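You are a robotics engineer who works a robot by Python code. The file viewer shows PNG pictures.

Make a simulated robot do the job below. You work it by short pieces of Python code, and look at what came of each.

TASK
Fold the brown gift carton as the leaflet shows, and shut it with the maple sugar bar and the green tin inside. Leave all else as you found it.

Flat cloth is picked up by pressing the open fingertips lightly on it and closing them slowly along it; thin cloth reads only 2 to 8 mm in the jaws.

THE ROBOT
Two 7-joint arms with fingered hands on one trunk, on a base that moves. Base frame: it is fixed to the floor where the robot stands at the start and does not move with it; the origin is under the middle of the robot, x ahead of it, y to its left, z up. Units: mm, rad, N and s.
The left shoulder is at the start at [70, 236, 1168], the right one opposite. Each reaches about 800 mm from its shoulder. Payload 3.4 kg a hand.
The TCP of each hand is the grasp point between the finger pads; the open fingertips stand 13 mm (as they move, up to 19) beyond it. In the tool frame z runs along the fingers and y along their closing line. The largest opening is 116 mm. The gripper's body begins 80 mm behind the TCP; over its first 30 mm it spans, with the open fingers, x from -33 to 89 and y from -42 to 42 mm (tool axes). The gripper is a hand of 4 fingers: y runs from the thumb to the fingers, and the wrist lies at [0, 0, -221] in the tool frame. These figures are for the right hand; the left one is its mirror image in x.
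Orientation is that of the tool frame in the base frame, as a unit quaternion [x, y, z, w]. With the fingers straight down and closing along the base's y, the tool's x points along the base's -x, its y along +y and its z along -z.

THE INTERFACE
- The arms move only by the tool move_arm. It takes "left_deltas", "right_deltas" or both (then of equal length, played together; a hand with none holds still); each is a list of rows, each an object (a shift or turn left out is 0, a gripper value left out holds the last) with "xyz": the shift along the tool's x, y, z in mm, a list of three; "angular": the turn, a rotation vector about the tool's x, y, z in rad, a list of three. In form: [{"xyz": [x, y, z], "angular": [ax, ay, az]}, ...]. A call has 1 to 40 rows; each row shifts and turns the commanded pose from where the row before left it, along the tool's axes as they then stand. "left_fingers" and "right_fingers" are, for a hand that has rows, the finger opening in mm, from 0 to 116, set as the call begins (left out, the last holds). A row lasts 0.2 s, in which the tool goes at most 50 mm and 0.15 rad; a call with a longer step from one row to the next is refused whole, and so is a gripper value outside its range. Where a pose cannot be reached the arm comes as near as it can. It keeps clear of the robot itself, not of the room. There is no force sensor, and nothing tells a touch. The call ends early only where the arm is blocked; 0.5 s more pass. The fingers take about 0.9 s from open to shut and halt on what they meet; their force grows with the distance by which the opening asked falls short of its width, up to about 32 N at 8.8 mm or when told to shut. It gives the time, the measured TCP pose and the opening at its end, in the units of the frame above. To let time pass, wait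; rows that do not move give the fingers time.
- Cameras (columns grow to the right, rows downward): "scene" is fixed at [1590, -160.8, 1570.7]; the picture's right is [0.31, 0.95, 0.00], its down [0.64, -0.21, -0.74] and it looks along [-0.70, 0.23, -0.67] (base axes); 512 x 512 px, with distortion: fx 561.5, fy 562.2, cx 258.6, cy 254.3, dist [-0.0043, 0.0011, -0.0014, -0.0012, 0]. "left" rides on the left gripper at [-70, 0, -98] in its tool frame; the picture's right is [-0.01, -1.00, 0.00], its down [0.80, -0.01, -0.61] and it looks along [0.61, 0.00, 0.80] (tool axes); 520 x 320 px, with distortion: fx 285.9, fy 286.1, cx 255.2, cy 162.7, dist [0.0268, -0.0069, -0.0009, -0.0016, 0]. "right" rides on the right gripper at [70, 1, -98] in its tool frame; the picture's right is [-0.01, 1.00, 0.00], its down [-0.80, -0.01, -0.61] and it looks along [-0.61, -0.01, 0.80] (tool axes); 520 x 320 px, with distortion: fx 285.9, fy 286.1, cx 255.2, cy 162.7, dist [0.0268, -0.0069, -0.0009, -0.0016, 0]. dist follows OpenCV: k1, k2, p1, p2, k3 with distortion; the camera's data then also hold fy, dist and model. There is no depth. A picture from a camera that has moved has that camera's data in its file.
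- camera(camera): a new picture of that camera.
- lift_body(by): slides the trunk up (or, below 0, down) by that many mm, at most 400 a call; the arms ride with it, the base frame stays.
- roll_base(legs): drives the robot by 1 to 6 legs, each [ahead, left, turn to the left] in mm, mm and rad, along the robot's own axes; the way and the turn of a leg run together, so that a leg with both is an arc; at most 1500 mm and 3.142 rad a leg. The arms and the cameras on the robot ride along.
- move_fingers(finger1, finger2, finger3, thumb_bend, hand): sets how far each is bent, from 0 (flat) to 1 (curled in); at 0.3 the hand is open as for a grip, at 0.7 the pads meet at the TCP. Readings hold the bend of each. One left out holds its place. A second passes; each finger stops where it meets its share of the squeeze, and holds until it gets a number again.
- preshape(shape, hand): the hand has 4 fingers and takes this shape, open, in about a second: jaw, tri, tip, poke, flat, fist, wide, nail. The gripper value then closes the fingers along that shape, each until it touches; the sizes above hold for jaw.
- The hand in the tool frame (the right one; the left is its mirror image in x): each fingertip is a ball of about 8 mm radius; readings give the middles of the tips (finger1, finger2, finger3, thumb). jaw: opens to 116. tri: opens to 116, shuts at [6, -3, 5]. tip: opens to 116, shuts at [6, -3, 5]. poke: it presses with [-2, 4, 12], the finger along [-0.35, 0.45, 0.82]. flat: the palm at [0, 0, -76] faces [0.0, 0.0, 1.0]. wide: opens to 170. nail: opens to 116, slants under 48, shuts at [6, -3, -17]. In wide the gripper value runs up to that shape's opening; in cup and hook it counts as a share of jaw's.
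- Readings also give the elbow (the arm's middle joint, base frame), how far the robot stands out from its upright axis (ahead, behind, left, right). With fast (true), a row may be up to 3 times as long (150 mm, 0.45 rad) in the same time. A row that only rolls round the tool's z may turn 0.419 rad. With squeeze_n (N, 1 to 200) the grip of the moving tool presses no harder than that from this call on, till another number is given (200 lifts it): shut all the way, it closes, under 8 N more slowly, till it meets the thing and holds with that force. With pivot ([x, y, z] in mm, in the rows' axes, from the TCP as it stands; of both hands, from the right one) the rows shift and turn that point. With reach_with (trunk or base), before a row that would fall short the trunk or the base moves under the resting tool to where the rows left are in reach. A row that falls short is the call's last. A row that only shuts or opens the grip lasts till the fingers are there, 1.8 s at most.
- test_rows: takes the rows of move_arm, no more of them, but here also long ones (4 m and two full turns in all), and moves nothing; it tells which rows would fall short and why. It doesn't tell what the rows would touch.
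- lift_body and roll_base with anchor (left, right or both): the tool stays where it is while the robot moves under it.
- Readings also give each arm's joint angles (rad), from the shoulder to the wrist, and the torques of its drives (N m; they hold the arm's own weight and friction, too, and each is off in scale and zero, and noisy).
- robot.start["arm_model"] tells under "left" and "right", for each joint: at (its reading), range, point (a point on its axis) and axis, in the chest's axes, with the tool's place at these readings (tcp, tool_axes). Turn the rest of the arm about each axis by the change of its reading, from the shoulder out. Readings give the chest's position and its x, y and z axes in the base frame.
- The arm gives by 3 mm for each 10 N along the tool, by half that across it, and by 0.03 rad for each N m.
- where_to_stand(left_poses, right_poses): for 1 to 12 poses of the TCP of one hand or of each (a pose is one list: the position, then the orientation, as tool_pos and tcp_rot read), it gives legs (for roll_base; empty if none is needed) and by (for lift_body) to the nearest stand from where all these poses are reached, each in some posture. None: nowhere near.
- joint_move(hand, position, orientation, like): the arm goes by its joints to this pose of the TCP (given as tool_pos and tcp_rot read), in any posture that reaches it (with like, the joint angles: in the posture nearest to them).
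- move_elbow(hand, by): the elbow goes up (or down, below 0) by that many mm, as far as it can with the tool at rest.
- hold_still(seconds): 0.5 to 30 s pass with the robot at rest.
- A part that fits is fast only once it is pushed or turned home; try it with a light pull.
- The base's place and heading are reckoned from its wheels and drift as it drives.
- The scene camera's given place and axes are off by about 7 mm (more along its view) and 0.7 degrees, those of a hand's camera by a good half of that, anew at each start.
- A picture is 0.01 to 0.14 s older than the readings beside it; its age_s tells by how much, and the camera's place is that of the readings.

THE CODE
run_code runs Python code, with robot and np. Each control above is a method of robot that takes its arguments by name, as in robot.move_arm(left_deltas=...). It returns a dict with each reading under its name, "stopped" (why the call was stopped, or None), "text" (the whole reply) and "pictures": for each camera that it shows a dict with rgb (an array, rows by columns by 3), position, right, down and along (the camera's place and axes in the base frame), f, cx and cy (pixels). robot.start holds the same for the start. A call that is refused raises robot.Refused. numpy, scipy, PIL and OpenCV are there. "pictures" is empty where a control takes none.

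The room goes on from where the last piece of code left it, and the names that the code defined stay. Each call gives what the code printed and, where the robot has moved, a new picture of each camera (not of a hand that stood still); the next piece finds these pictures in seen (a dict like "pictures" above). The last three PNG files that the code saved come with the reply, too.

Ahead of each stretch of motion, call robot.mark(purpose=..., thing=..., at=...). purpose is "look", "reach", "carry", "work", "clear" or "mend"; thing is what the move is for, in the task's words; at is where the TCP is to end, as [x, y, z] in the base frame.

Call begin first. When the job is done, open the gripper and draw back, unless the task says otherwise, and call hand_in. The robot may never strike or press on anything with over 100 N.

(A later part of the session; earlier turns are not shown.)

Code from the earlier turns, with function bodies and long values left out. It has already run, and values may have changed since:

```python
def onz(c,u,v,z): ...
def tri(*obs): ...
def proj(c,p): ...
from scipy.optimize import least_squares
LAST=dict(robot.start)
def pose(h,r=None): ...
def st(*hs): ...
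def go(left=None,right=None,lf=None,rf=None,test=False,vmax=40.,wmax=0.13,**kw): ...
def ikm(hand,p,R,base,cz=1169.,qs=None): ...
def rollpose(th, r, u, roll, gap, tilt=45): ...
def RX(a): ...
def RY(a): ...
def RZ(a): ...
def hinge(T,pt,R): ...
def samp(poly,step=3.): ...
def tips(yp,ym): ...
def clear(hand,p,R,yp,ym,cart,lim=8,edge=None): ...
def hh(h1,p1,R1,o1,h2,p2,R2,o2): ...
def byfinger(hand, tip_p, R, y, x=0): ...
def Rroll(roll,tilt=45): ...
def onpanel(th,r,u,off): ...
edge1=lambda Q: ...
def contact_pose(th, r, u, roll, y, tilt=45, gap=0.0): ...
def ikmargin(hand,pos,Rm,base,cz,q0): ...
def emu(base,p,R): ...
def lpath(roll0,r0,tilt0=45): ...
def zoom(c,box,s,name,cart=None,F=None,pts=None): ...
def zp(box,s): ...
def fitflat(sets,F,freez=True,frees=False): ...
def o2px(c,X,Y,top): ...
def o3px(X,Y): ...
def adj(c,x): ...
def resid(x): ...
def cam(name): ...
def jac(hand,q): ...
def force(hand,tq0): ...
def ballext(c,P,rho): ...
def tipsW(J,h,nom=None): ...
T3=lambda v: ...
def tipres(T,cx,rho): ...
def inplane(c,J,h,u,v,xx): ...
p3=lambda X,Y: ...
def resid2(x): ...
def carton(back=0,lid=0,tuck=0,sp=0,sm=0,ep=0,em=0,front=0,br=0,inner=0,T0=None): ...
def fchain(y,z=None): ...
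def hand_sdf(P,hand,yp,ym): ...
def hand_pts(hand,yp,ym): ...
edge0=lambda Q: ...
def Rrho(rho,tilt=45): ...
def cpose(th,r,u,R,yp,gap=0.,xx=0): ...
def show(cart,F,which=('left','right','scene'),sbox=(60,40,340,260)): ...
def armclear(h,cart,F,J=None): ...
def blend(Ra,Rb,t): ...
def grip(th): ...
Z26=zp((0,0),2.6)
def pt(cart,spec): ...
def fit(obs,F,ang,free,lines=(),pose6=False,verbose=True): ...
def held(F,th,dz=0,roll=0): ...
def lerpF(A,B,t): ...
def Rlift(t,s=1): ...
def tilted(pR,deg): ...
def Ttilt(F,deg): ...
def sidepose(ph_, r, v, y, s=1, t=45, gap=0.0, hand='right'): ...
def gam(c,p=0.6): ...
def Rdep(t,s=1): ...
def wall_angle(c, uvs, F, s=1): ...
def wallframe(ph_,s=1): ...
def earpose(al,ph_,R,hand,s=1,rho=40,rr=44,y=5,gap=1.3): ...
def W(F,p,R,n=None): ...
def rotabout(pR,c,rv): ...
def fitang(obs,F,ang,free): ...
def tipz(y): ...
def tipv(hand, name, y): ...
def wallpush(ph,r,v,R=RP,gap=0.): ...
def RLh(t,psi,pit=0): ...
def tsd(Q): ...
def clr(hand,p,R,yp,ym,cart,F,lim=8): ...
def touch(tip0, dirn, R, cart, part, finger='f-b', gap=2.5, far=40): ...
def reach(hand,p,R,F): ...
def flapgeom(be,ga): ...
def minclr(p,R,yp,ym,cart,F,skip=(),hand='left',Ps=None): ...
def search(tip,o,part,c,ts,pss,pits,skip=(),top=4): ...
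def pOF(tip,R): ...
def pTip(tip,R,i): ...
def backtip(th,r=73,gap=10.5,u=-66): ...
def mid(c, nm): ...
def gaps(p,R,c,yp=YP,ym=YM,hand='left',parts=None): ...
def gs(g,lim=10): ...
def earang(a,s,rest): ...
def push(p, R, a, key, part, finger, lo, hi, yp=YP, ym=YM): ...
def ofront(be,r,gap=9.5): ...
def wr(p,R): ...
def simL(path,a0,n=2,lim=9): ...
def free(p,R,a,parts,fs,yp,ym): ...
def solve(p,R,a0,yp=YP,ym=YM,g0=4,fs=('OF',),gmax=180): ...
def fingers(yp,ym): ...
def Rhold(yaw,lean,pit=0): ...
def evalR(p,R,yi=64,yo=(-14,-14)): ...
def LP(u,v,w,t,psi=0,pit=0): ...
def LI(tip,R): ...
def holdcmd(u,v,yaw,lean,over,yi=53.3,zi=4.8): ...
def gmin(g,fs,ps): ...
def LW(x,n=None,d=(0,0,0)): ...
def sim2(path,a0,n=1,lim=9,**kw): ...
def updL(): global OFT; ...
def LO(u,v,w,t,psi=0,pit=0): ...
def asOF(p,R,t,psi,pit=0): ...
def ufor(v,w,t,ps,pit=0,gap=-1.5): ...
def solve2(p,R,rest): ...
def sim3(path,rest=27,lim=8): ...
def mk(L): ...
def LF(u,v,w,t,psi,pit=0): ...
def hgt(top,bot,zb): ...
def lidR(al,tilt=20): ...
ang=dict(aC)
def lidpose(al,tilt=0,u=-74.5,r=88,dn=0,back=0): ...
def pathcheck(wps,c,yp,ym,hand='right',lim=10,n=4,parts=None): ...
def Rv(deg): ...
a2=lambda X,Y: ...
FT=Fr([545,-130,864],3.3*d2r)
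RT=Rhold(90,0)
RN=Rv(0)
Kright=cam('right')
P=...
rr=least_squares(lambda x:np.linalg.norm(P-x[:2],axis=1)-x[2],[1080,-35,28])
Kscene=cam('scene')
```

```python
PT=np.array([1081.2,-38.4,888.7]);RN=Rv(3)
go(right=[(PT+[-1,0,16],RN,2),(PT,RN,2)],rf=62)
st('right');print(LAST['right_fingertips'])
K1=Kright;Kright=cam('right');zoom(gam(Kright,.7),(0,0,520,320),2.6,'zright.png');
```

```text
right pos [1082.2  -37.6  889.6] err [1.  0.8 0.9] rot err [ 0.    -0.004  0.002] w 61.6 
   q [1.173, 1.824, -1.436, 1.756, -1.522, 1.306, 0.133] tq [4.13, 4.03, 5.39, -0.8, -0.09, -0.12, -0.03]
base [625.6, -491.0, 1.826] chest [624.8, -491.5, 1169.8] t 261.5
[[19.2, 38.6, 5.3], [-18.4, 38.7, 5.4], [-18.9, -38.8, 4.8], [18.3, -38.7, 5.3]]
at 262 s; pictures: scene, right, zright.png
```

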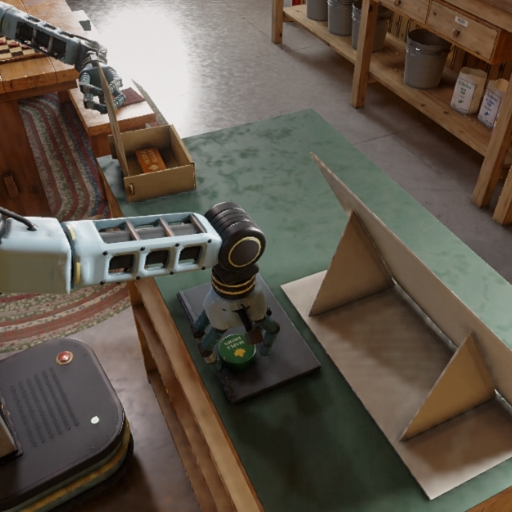

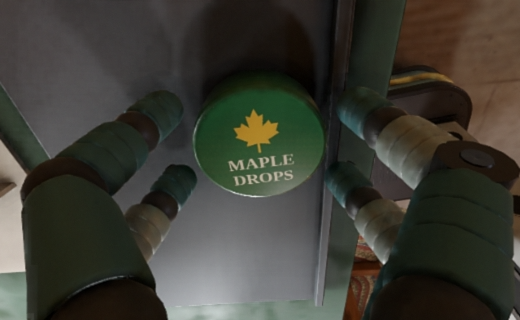

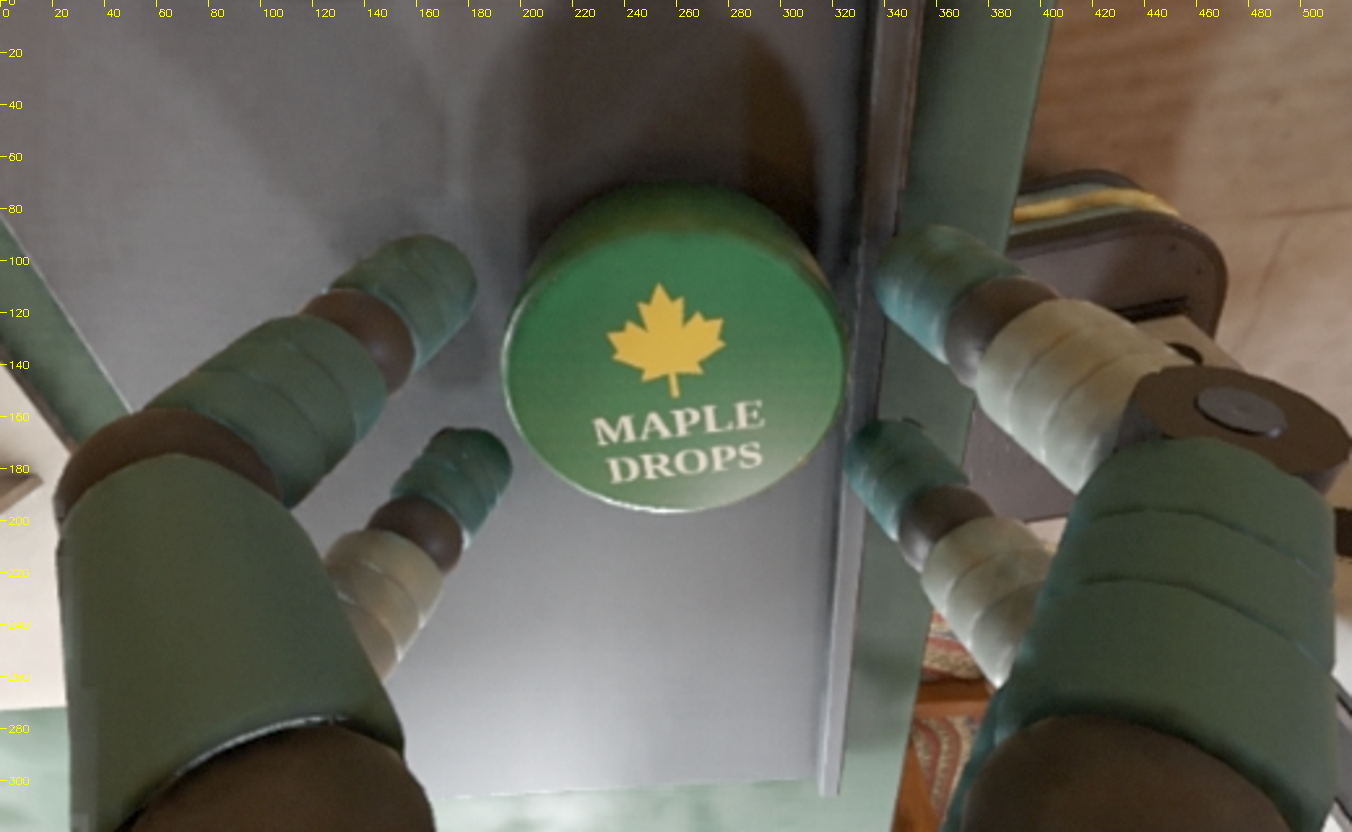

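```python
for a1,a2_ in(((660,136),(660,283)),((621,182),(608,333)),((714,170),(724,319)),((677,237),(675,397)),((826,644),(820,795))):
    print(tri((K1,*Z26(*a1)),(Kright,*Z26(*a2_))))
r=go(right=[(PT,RN,1)],rf=0,squeeze_n=15)
print(LAST['right_width'],LAST['right_fingertips']);st('right')
```

```text
(array([1101.914,  -35.126,  889.456]), [0.4, 0.4])
(array([1093.001,  -27.165,  889.168]), [0.5, 0.5])
(array([1093.805,  -45.847,  885.148]), [0.2, 0.2])
(array([1081.462,  -38.252,  889.669]), [0.4, 0.4])
(array([921.97 , -90.455, 874.492]), [0.2, 0.2])
40.7 [[18.9, 33.3, 5.7], [-19.2, 35.5, 5.0], [-18.9, -25.2, 3.8], [19.6, -24.2, 4.5]]
right pos [1082.4  -37.2  890.3] err [1.2 1.2 1.6] rot err [-0.002 -0.004  0.004] w 40.7 
   q [1.173, 1.824, -1.435, 1.756, -1.522, 1.307, 0.131] tq [4.34, 4.23, 5.29, -0.94, -0.04, 0.12, 0.07]
base [625.6, -491.0, 1.826] chest [624.7, -491.4, 1169.8] t 263.2
at 263 s; pictures: scene, right
```

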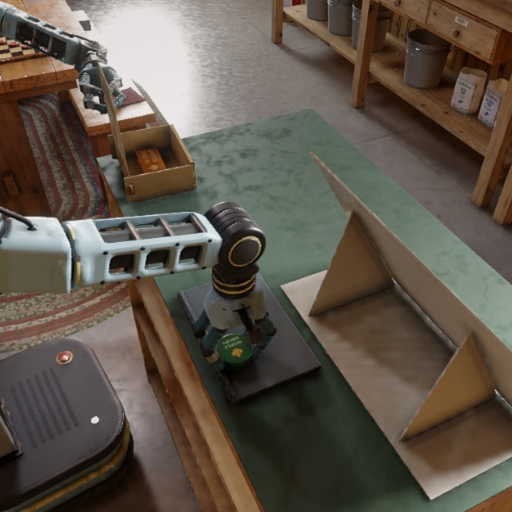

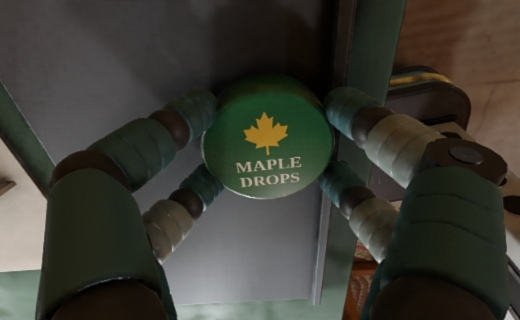

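```python
robot.mark(purpose='carry',thing='green tin',at=[float(x) for x in FT.p([52,63,20])])
wR=[(PT+[0,1,14],RN,1),(PT+[-14,2,48],RN,1),(PT+[-70,0,74],RN,2),W(FT,[150,68,104],RT,8),W(FT,[62,65,96],RT,3)]
go(right=wR)
st();print(FT.inv(pose('right')[0]),LAST['right_fingertips'])
show(carton(**ang),FT,which=('right',))
```

```text
left pos [ 467.5 -136.7 1014.4] err [-0.625 -1.764 -0.6  ] rot err [-0.004 -0.     0.   ] w 1.2 
   q [1.278, 1.082, -1.712, 1.843, -0.03, 1.016, -0.407] tq [9.5, 1.4, 6.23, 2.37, 0.84, 0.34, 0.11]
right pos [603.6 -58.3 961.3] err [0.444 3.239 1.3  ] rot err [ 0.    -0.006 -0.004] w 0.0 
   q [1.382, 0.593, -1.332, 1.899, -1.681, 1.747, 1.478] tq [11.68, 0.7, 5.63, 0.93, -0.04, 0.0, -0.12]
base [625.6, -491.0, 1.826] chest [623.6, -491.9, 1172.9] t 267.7
[62.63  68.208 97.3  ] [[19.6, 6.1, 5.1], [-19.0, 6.5, 4.9], [-19.3, -3.9, 4.5], [18.8, -3.7, 2.9]]
at 268 s; pictures: scene, right, left, zright.png
```

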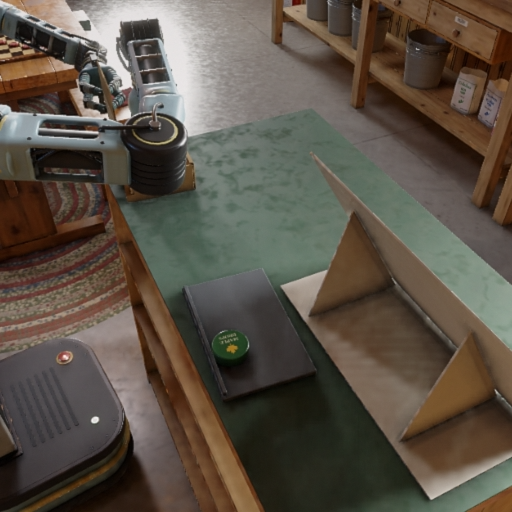

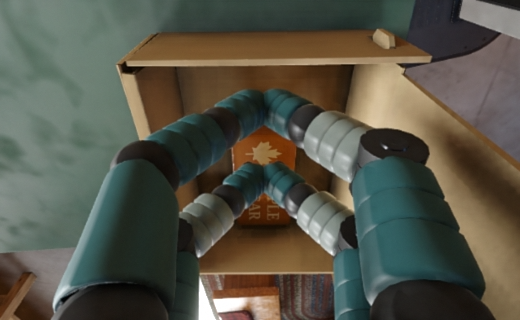

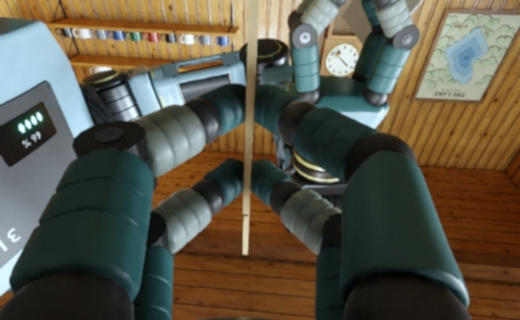

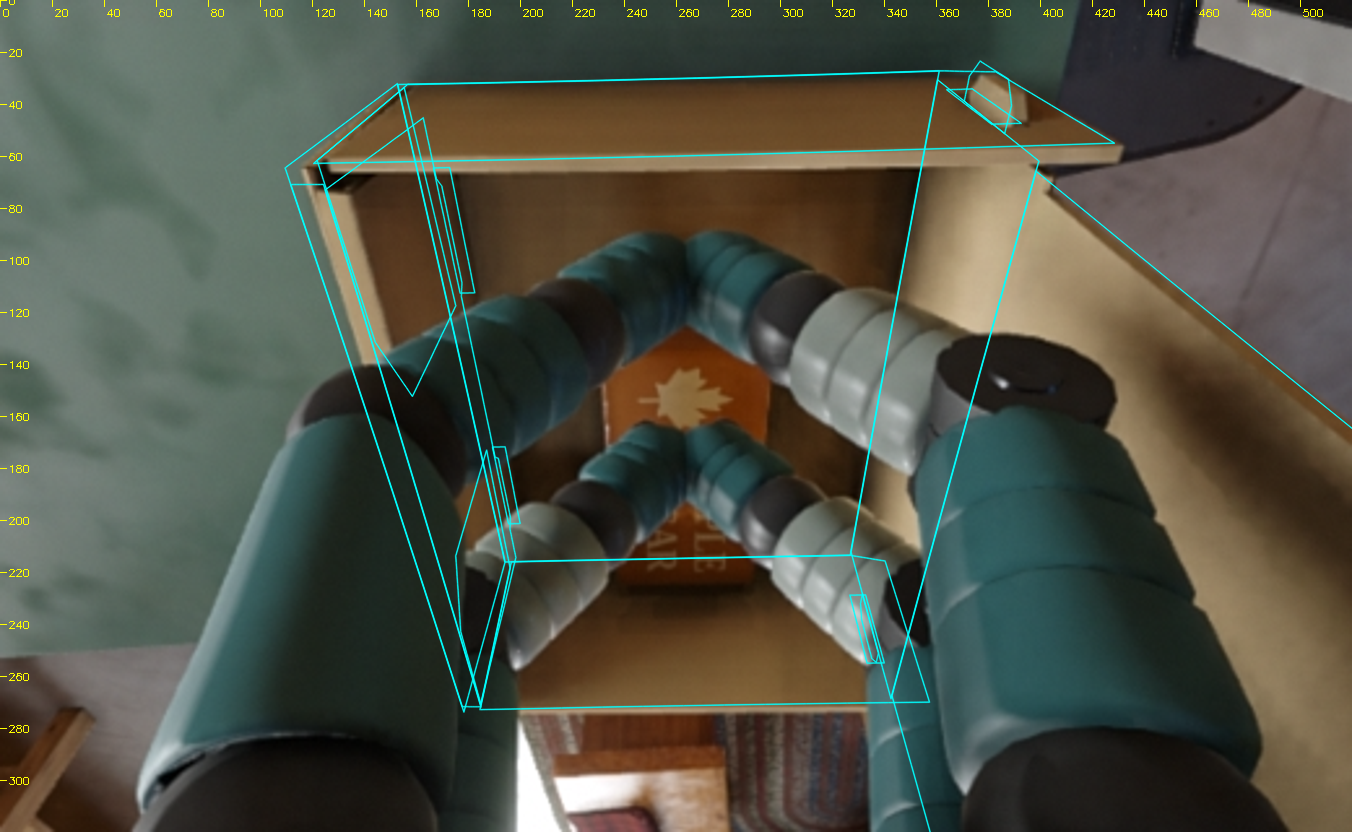

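```python
Kscene=cam('scene');zoom(gam(Kscene,.6),(160,250,340,420),6,'zs2.png');
```

```text
at 268 s; pictures: zs2.png
```

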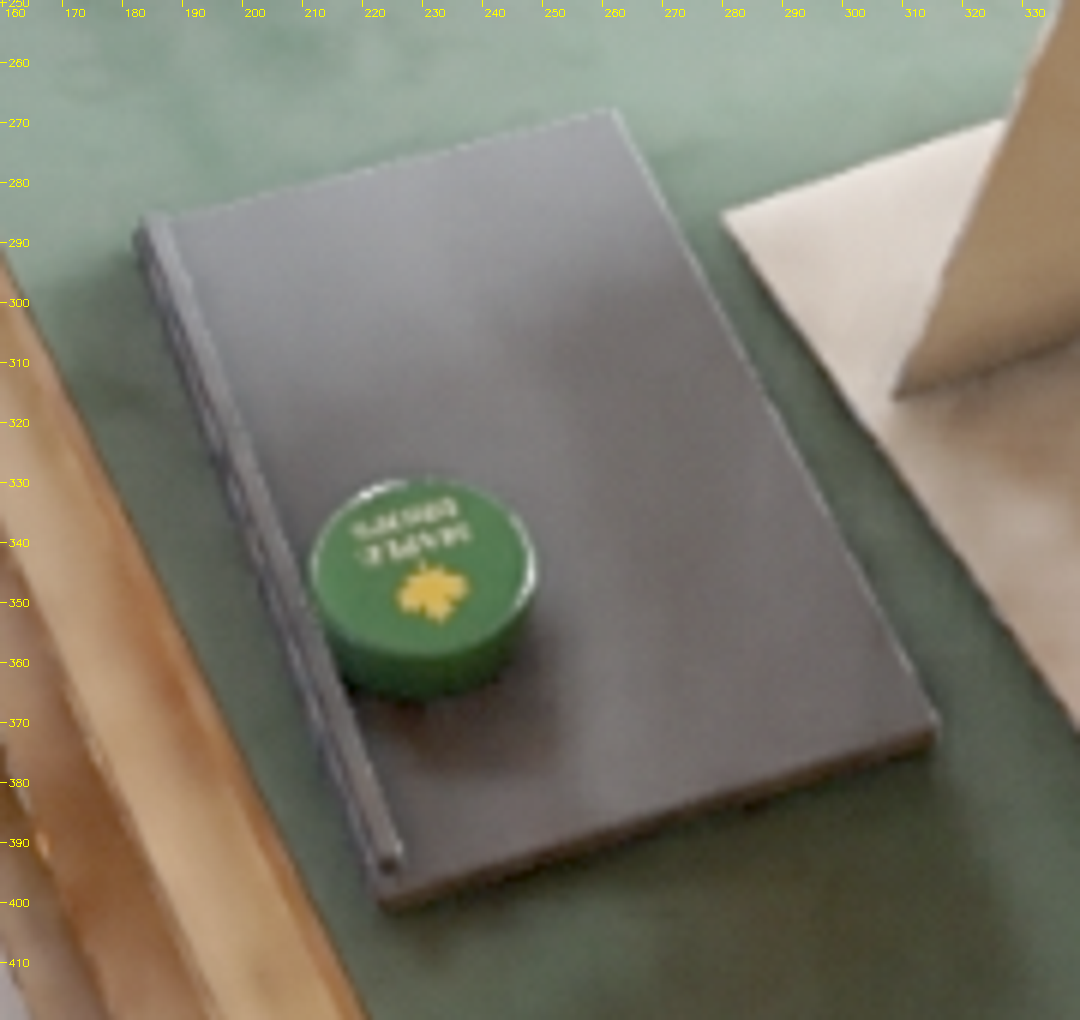

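```python
c_=zp((160,250),6)
old=np.array([onz(Kscene,*c_(*q),z) for q,z in(((572,110),870),((965,697),870),((122,243),875),((443,868),875),((465,592),889.5))])
new=np.array([onz(Kscene,*c_(*q),z) for q,z in(((615,108),870),((940,722),870),((152,215),875),((390,857),875),((424,567),889.5))])
print(np.round(old,1),np.round(new,1),np.round(new-old,1))
an=lambda a,b:np.degrees(np.arctan2(b[1]-a[1],b[0]-a[0]))
print(an(old[0],old[1]),an(new[0],new[1]),an(old[2],old[3]),an(new[2],new[3]))
TIN=np.array([1082.6,-37.7])+(new-old)[4,:2];print(TIN)
RN=Rv(-90+0.5)
wR=[(np.array([760,-45,972.]),Rv(-20),4),(np.array([TIN[0]-40,TIN[1]+2,958.]),Rv(-82),8),(np.array([TIN[0]-2,TIN[1]+2,930.]),RN,2)]
go(right=wR+[(np.array([TIN[0],TIN[1],886.]),RN,3)],test=True);
```

```text
[[ 901.9   54.2  870. ]
 [1135.    84.   870. ]
 [ 919.9  -85.4  875. ]
 [1146.2  -55.7  875. ]
 [1079.6  -30.4  889.5]] [[ 905.    66.7  870. ]
 [1140.2   75.1  870. ]
 [ 911.6  -75.   875. ]
 [1139.4  -67.   875. ]
 [1068.8  -38.1  889.5]] [[  3.1  12.5   0. ]
 [  5.1  -8.9   0. ]
 [ -8.3  10.5   0. ]
 [ -6.8 -11.2   0. ]
 [-10.8  -7.7   0. ]]
7.279697317732843 2.050739236065545 7.4824730122385255 2.0113923748630715
[1071.824  -45.36 ]
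17 rows: every row is in reach
right fingertips at the last pose, as now bent (base frame): [[1067.0, -63.0, 880.0], [1065.0, -25.0, 881.0], [1076.0, -25.0, 881.0], [1077.0, -63.0, 881.0]]
at 268 s; pictures: scene
```

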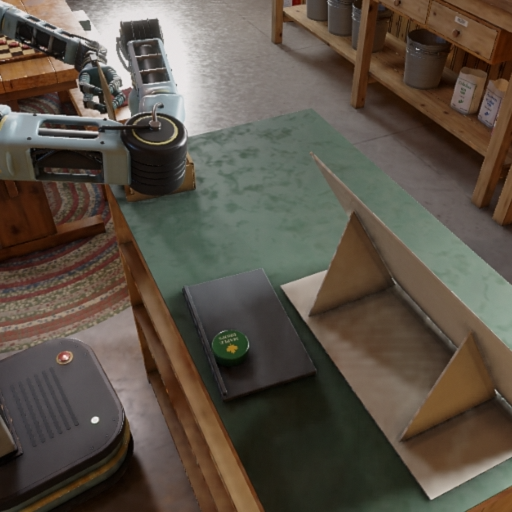

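```python
RN=Rv(-88.3)
robot.mark(purpose='mend',thing='green tin',at=[1072,-44,886])
wR=[(np.array([760,-45,972.]),Rv(-20),4),(np.array([TIN[0]-40,TIN[1]+2,958.]),Rv(-80),8),(np.array([TIN[0]-2,TIN[1]+1,925.]),RN,2)]
go(right=wR,rf=66)
st('right');print(LAST['right_fingertips'])
Kright=cam('right');zoom(gam(Kright,.7),(0,0,520,320),2.6,'zright.png');
```

```text
right pos [1071.2  -39.7  926.3] err [1.376 4.66  1.3  ] rot err [ 0.003 -0.003 -0.001] w 66.1 
   q [1.223, 1.857, -1.375, 1.822, -1.513, 1.41, 1.77] tq [3.89, 3.33, 5.79, -0.23, -0.03, 0.09, -0.06]
base [625.6, -491.0, 1.826] chest [625.3, -490.9, 1169.8] t 271.8
[[19.4, 40.2, 5.4], [-19.6, 40.8, 4.9], [-19.1, -41.2, 5.1], [19.4, -40.8, 4.8]]
at 272 s; pictures: scene, right, left, zright.png
```

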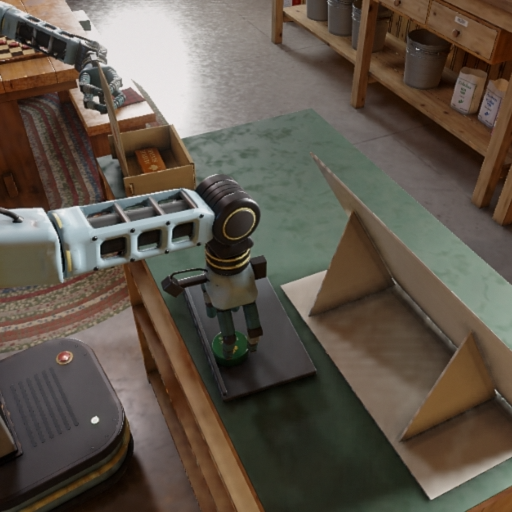

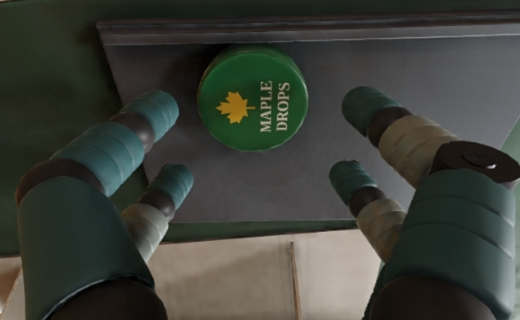

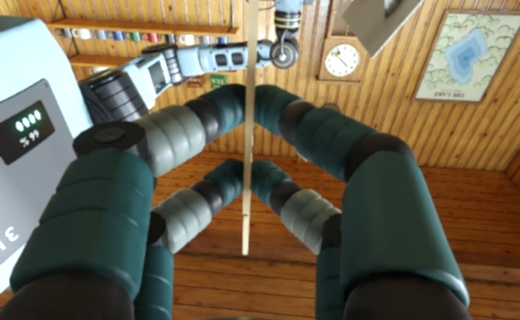

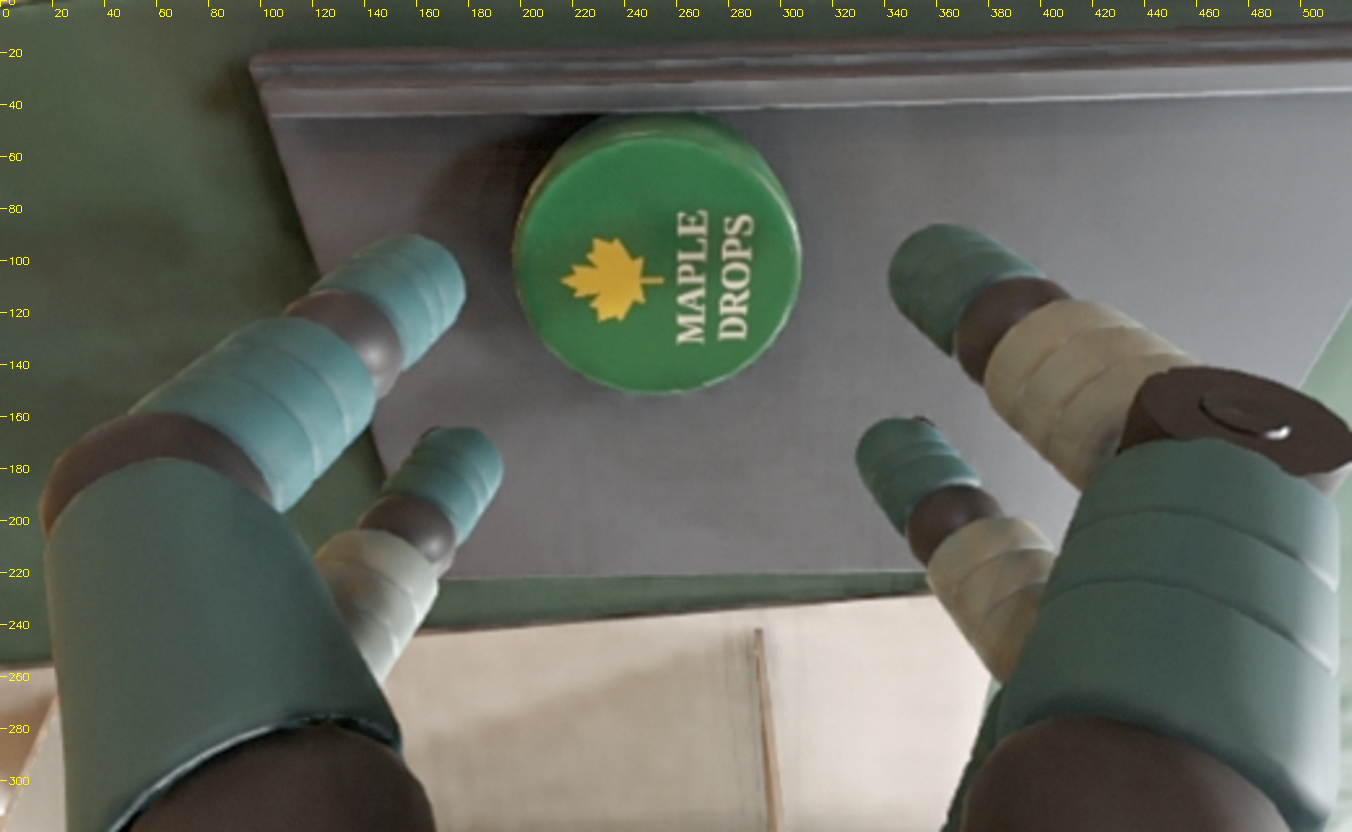

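```python
P=np.array([onz(Kright,*Z26(*q),889.5)[:2] for q in((515,270),(803,262),(658,395),(560,362),(760,358),(555,178),(760,176),(655,136))])
rr=least_squares(lambda x:np.linalg.norm(P-x[:2],axis=1)-x[2],[1080,-35,28]);print(rr.x,rr.fun)
A,B=[onz(Kright,*Z26(*q),875) for q in((275,118),(1350,91))];print(A,B,an(B,A))
A2,B2=[onz(Kright,*Z26(*q),875) for q in((262,82),(1350,57))];print(A2,B2)
print('rail y at tin',np.interp(rr.x[0],[B[0],A[0]],[B[1],A[1]]))
```

```text
[1073.337  -43.574   28.275] [ 0.297  0.502 -0.572  0.371 -0.043 -0.276 -0.128 -0.151]
[1147.158  -69.809  875.   ] [943.528 -75.994 875.   ] 1.7398429411862741
[1147.55   -76.176  875.   ] [946.824 -81.783 875.   ]
rail y at tin -72.05091044651164
at 272 s; pictures: none, as the robot has not moved
```

```python
PT=np.array([1072.2,-44.6,885.3])
go(right=[(PT+[0,0,14],RN,1),(PT,RN,2)])
st('right');print(LAST['right_fingertips'])
Kright=cam('right');zoom(gam(Kright,.7),(0,0,520,320),2.6,'zright.png');
```

```text
right pos [1073.8  -43.6  885. ] err [ 1.6  1.  -0.3] rot err [ 0.003  0.    -0.001] w 66.1 
   q [1.169, 1.834, -1.449, 1.801, -1.531, 1.285, 1.763] tq [3.99, 4.74, 5.23, -0.22, -0.07, -0.05, -0.1]
base [625.6, -491.0, 1.826] chest [625.3, -490.8, 1169.8] t 272.8
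[[19.4, 40.2, 5.4], [-19.6, 40.8, 4.9], [-19.1, -41.2, 5.1], [19.4, -40.8, 4.8]]
at 273 s; pictures: scene, right, zright.png
```

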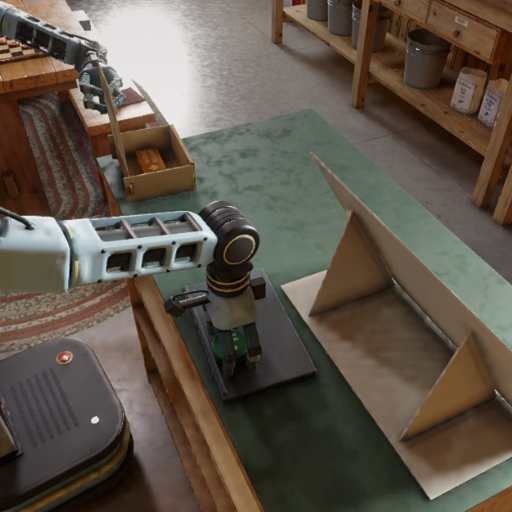

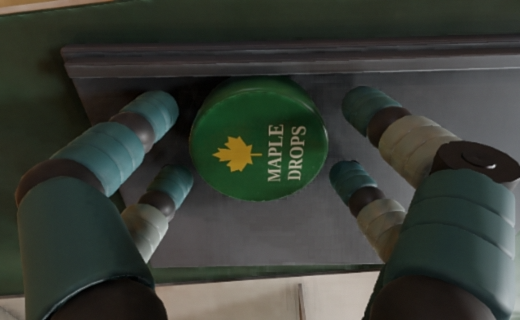

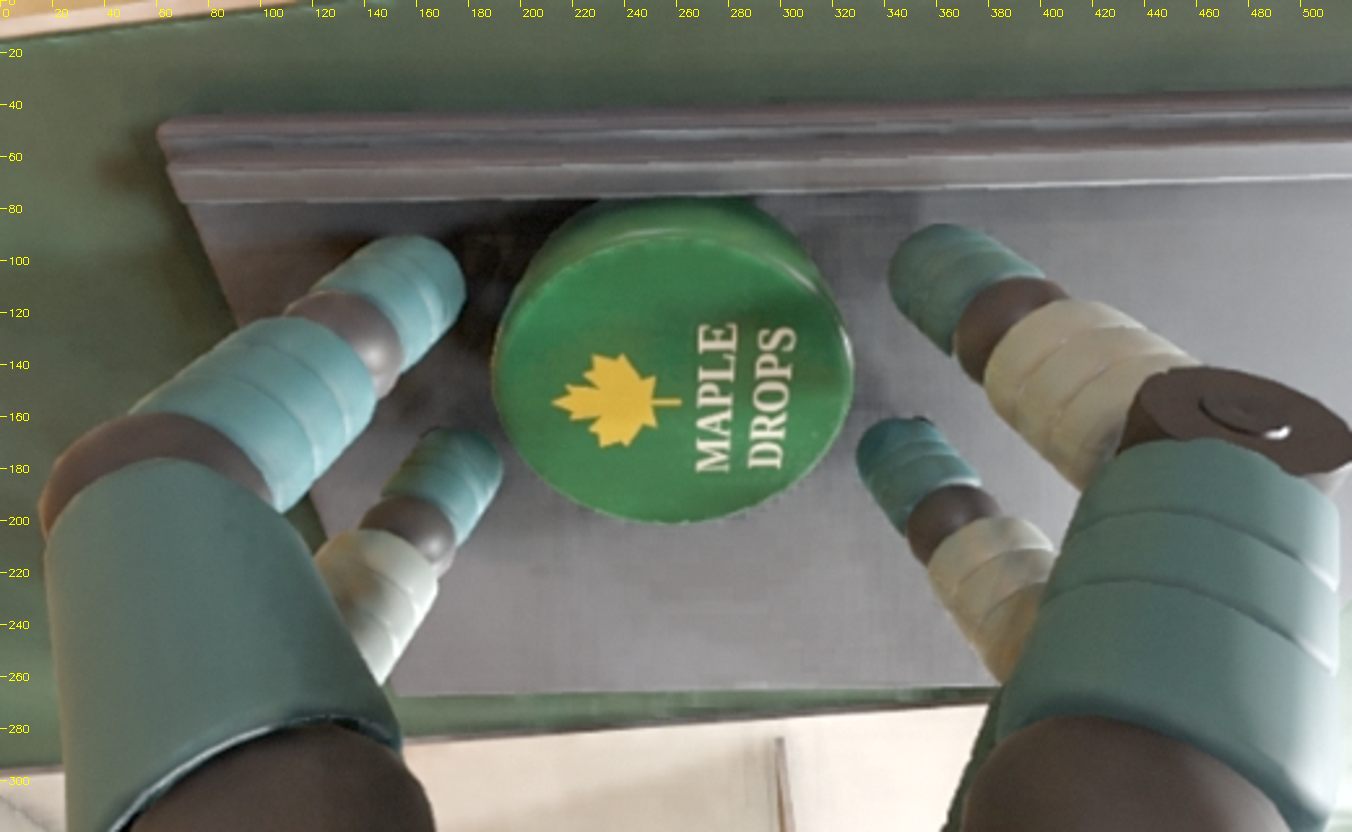

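```python
PT=PT+[-0.3,1.0,1.2]
r=go(right=[(PT,RN,1)],rf=0,squeeze_n=18)
print(LAST['right_width'],LAST['right_fingertips']);st('right')
```

```text
49.1 [[18.5, 32.9, 4.8], [-19.4, 33.6, 5.5], [-18.6, -32.2, 4.6], [19.2, -32.1, 4.9]]
right pos [1073.1  -42.1  885.2] err [ 1.2  1.5 -1.3] rot err [ 0.003 -0.003 -0.001] w 49.1 
   q [1.169, 1.833, -1.447, 1.801, -1.532, 1.286, 1.766] tq [4.51, 4.29, 5.49, -0.32, -0.01, -0.01, -0.06]
base [625.6, -491.0, 1.826] chest [625.4, -490.9, 1169.8] t 273.5
at 274 s; pictures: scene, right
```

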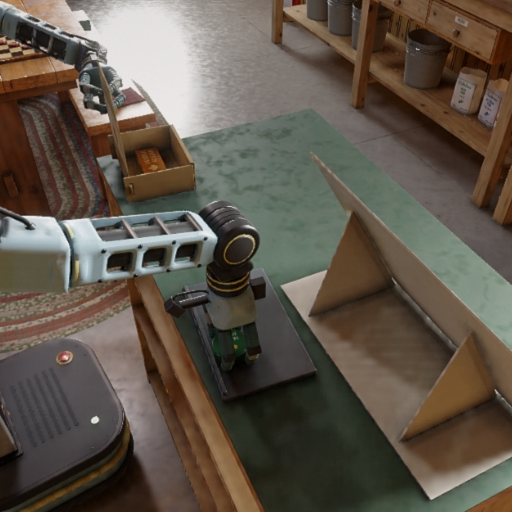

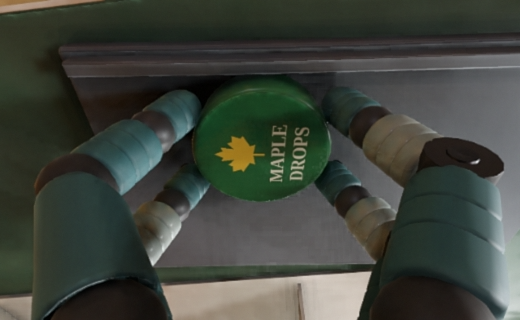

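```python
r=robot.camera(camera='right');print(r.get('right_width'),r.get('right_fingertips'))
robot.mark(purpose='carry',thing='green tin',at=[float(x) for x in FT.p([52,63,16])])
go(right=[(PT+[0,1,8],RN,1),(PT+[-3,3,30],RN,1)])
print(LAST['right_width'],LAST['right_fingertips']);st('right')
```

```text
None None
41.0 [[18.9, 28.6, 5.3], [-19.2, 28.2, 5.2], [-18.6, -27.0, 4.2], [19.0, -27.5, 3.8]]
right pos [1070.1  -39.2  917.3] err [1.2 1.4 0.8] rot err [ 0.003 -0.003 -0.001] w 41.0 
   q [1.19, 1.85, -1.374, 1.819, -1.513, 1.379, 1.772] tq [4.84, 3.97, 6.1, -0.68, 0.04, 0.08, -0.11]
base [625.6, -491.0, 1.826] chest [625.3, -490.9, 1169.8] t 274.6
at 275 s; pictures: scene, right
```

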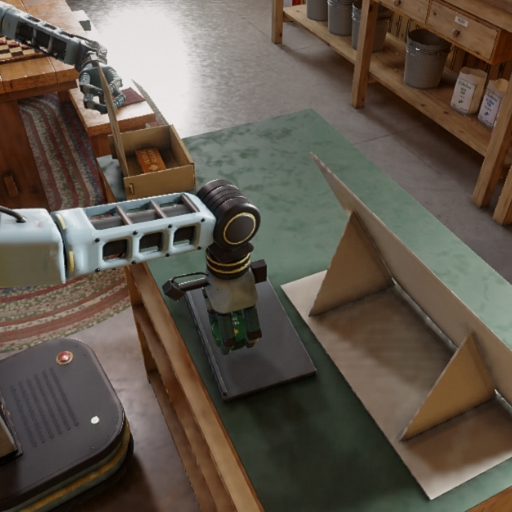

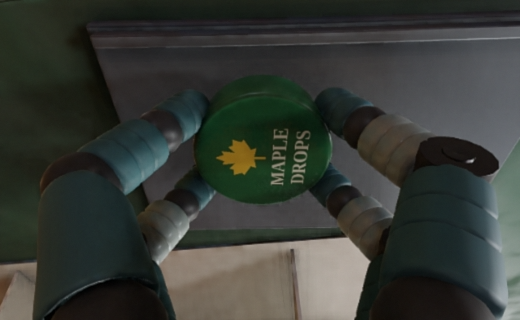

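```python
Kright=cam('right');zoom(gam(Kright,.55),(160,55,370,225),6,'zr2.png');
```

```text
at 275 s; pictures: zr2.png
```

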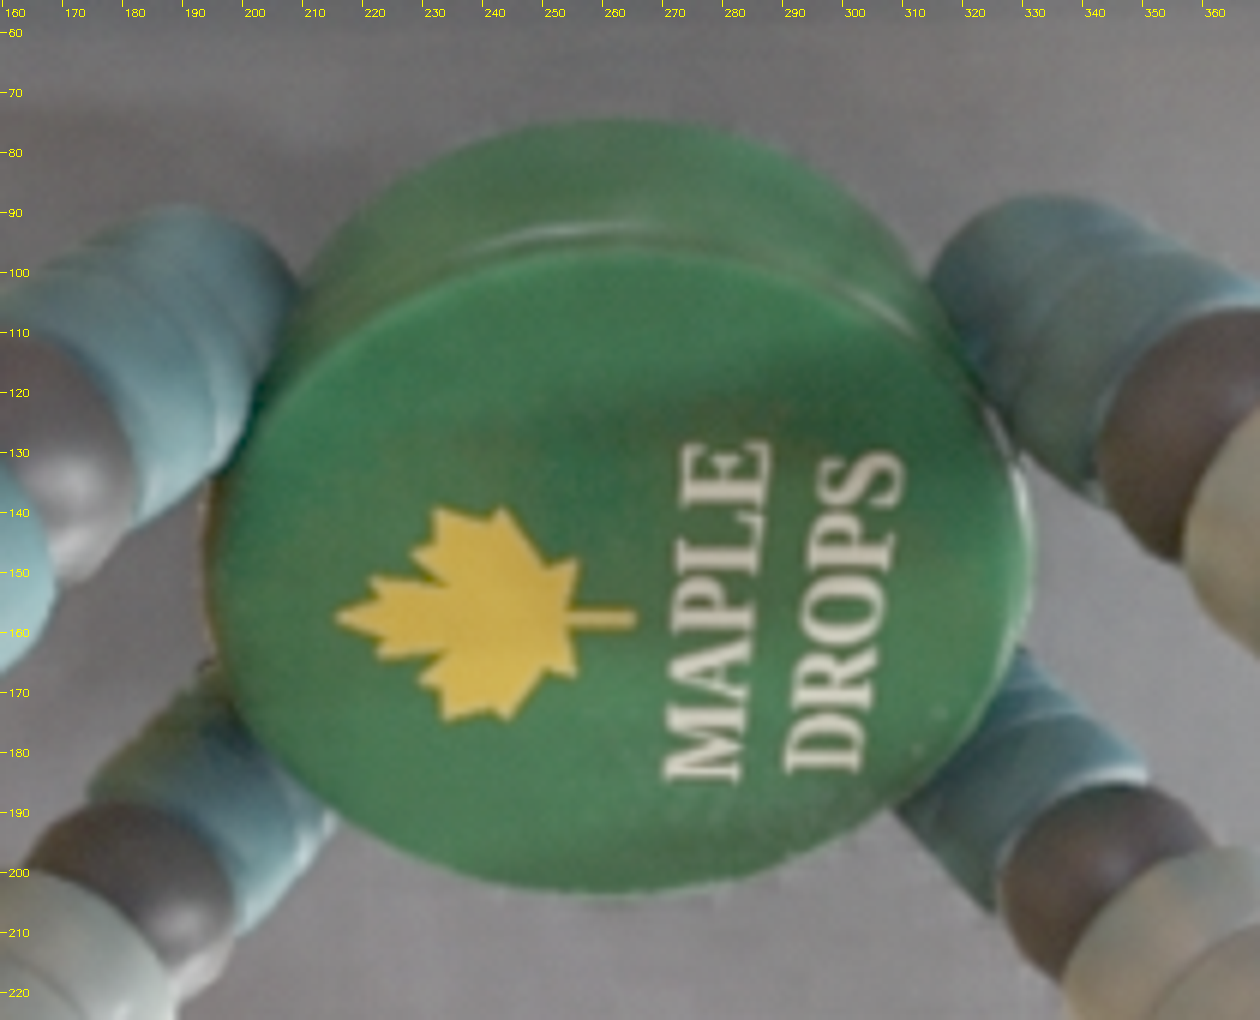

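```python
d_=zp((160,55),6)
top=[d_(*q) for q in((203,550),(260,735),(400,850),(610,895),(820,850),(970,715),(1033,550),(985,410),(850,295),(620,240),(400,295),(260,410))]
bot=[d_(*q) for q in((620,118),(450,165),(790,160),(350,232),(890,230))]
pT,RT_=pose('right')
def tinfit(top,bot,K,pT,RT_):
    def f(x):
        R=RX(x[3])@RY(x[4]);th=np.linspace(0,2*np.pi,720);out=[]
        for pts,dz in((top,0),(bot,x[5])):
            C=(np.stack([28.6*np.cos(th),28.6*np.sin(th),dz+0*th],1)@R.T+x[:3])@RT_.T+pT;uv=proj(K,C)
            out+=[np.min(np.linalg.norm(uv-np.array(q),axis=1)) for q in pts]
        return np.array(out)
    r=least_squares(f,[0,0,-4,0,0,19],diff_step=1e-2,x_scale=1.);print(np.round(r.x,1),np.round(r.fun,1));return r.x
from scipy.optimize import minimize
def tinfit(top,bot,K,pT,RT_):
    th=np.linspace(0,2*np.pi,3000)
    def f(x):
        R=RX(x[3])@RY(x[4]);out=[]
        for pts,dz in((top,0),(bot,x[5])):
            C=(np.stack([28.6*np.cos(th),28.6*np.sin(th),dz+0*th],1)@R.T+x[:3])@RT_.T+pT;uv=proj(K,C)
            out+=[np.min(np.linalg.norm(uv-np.array(q),axis=1)) for q in pts]
        return np.sum(np.square(out))
    r=minimize(f,[-1,1,-4,0,5,19],method='Powell');print(np.round(r.x,1),r.fun);return r.x
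x=tinfit(top,bot,Kright,pT,RT_)
```

```text
[-0.8  1.5 -2.3  0.5  2.3 17. ] 7.617612344474253
at 275 s; pictures: none, as the robot has not moved
```

```python
wR=[(PT+[-40,2,66],Rv(-84),2),W(FT,[170,66,104],Rhold(76,0),9),W(FT,[58,63,92],RT,4)]
go(right=wR)
st();print(FT.inv(pose('right')[0]),LAST['right_fingertips'])
show(carton(**ang),FT,which=('right',))
```

```text
left pos [ 468.5 -136.5 1014.4] err [ 0.375 -1.564 -0.6  ] rot err [-0.004 -0.     0.   ] w 1.2 
   q [1.286, 1.087, -1.71, 1.852, -0.028, 1.014, -0.394] tq [9.53, 1.36, 6.25, 2.33, 0.83, 0.32, 0.09]
right pos [599.9 -62.9 954.4] err [ 0.623  0.866 -1.6  ] rot err [-0.002  0.006 -0.006] w 41.0 
   q [1.395, 0.597, -1.354, 1.909, -1.67, 1.723, 1.489] tq [12.87, 0.54, 5.9, 0.91, 0.02, 0.07, -0.1]
base [625.6, -491.0, 1.826] chest [623.7, -490.5, 1168.2] t 278.9
[58.672 63.828 90.4  ] [[18.9, 28.6, 5.3], [-19.2, 28.2, 5.2], [-18.6, -27.0, 4.2], [19.0, -26.4, 3.7]]
at 279 s; pictures: scene, right, left, zright.png
```

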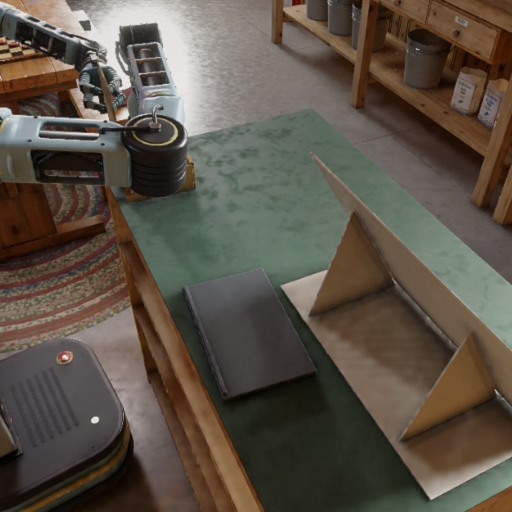

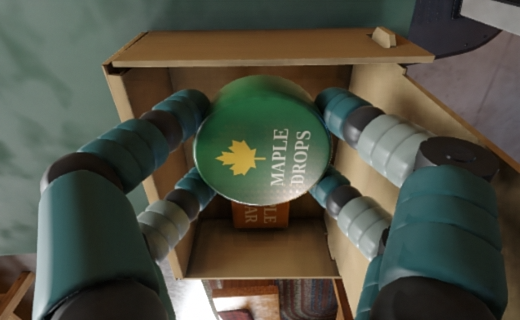

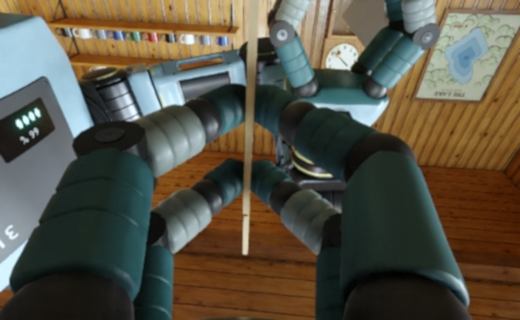

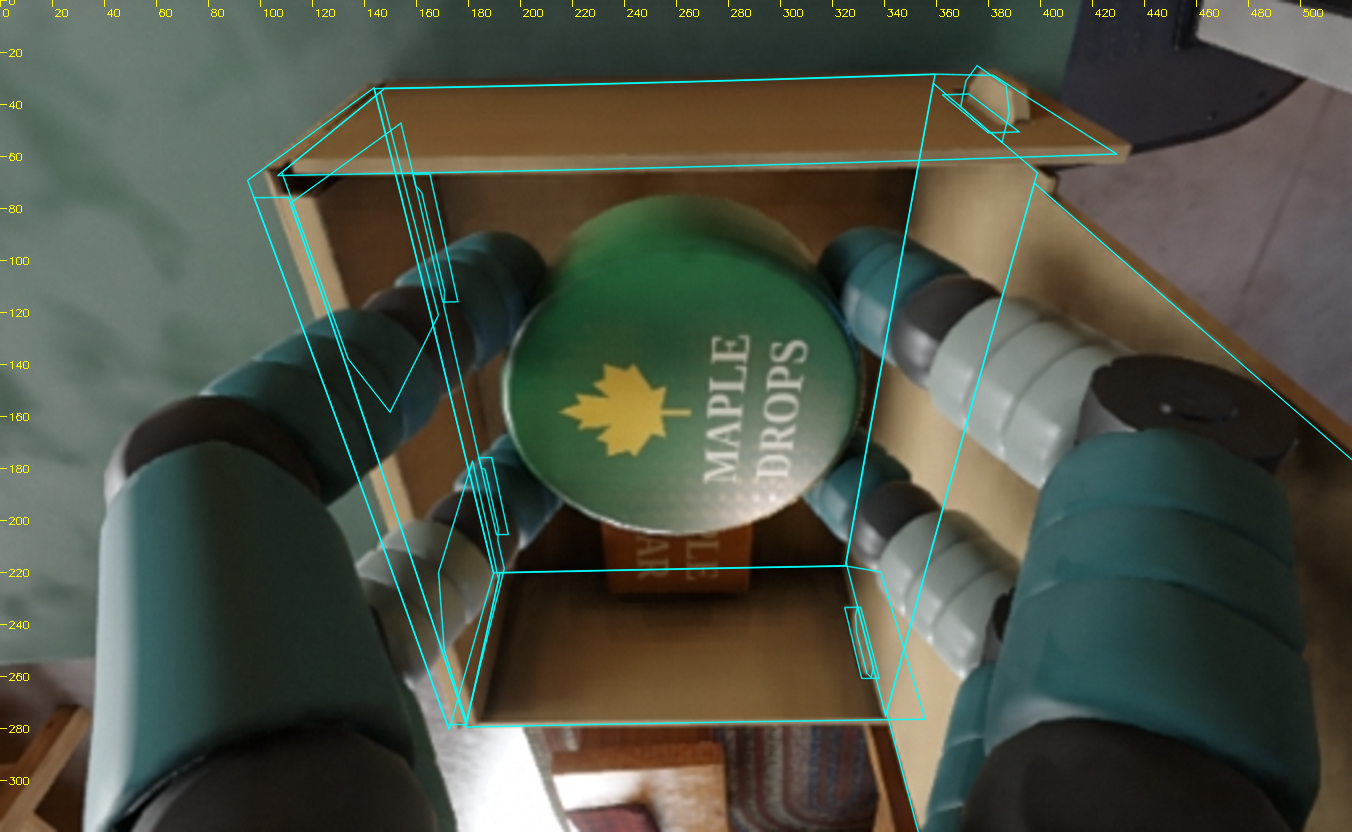

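```python
go(right=[W(FT,[52.5,61.5,78],RT,1),W(FT,[52,61.3,45],RT,2),W(FT,[52,61.3,24],RT,1),W(FT,[52,61.3,16],RT,1)])
st();print(FT.inv(pose('right')[0]),LAST['right_fingertips'])
show(carton(**ang),FT,which=('right',))
```

```text
left pos [ 468.6 -136.5 1014.4] err [ 0.475 -1.564 -0.6  ] rot err [-0.004 -0.     0.   ] w 1.2 
   q [1.286, 1.087, -1.71, 1.852, -0.028, 1.014, -0.394] tq [9.38, 0.89, 6.27, 2.2, 0.85, 0.36, 0.1]
right pos [593.9 -64.9 879. ] err [ 0.515  0.908 -1.   ] rot err [-0.002  0.004 -0.006] w 41.0 
   q [1.276, 0.578, -1.456, 1.869, -1.82, 1.592, 1.475] tq [12.02, 0.66, 5.8, 1.65, -0.08, 0.0, -0.03]
base [625.6, -491.0, 1.826] chest [623.7, -490.5, 1168.2] t 280.4
[52.566 62.177 15.   ] [[19.1, 28.9, 4.7], [-19.0, 27.5, 4.5], [-18.6, -27.0, 4.2], [19.0, -26.4, 3.7]]
at 280 s; pictures: scene, right, zright.png
```

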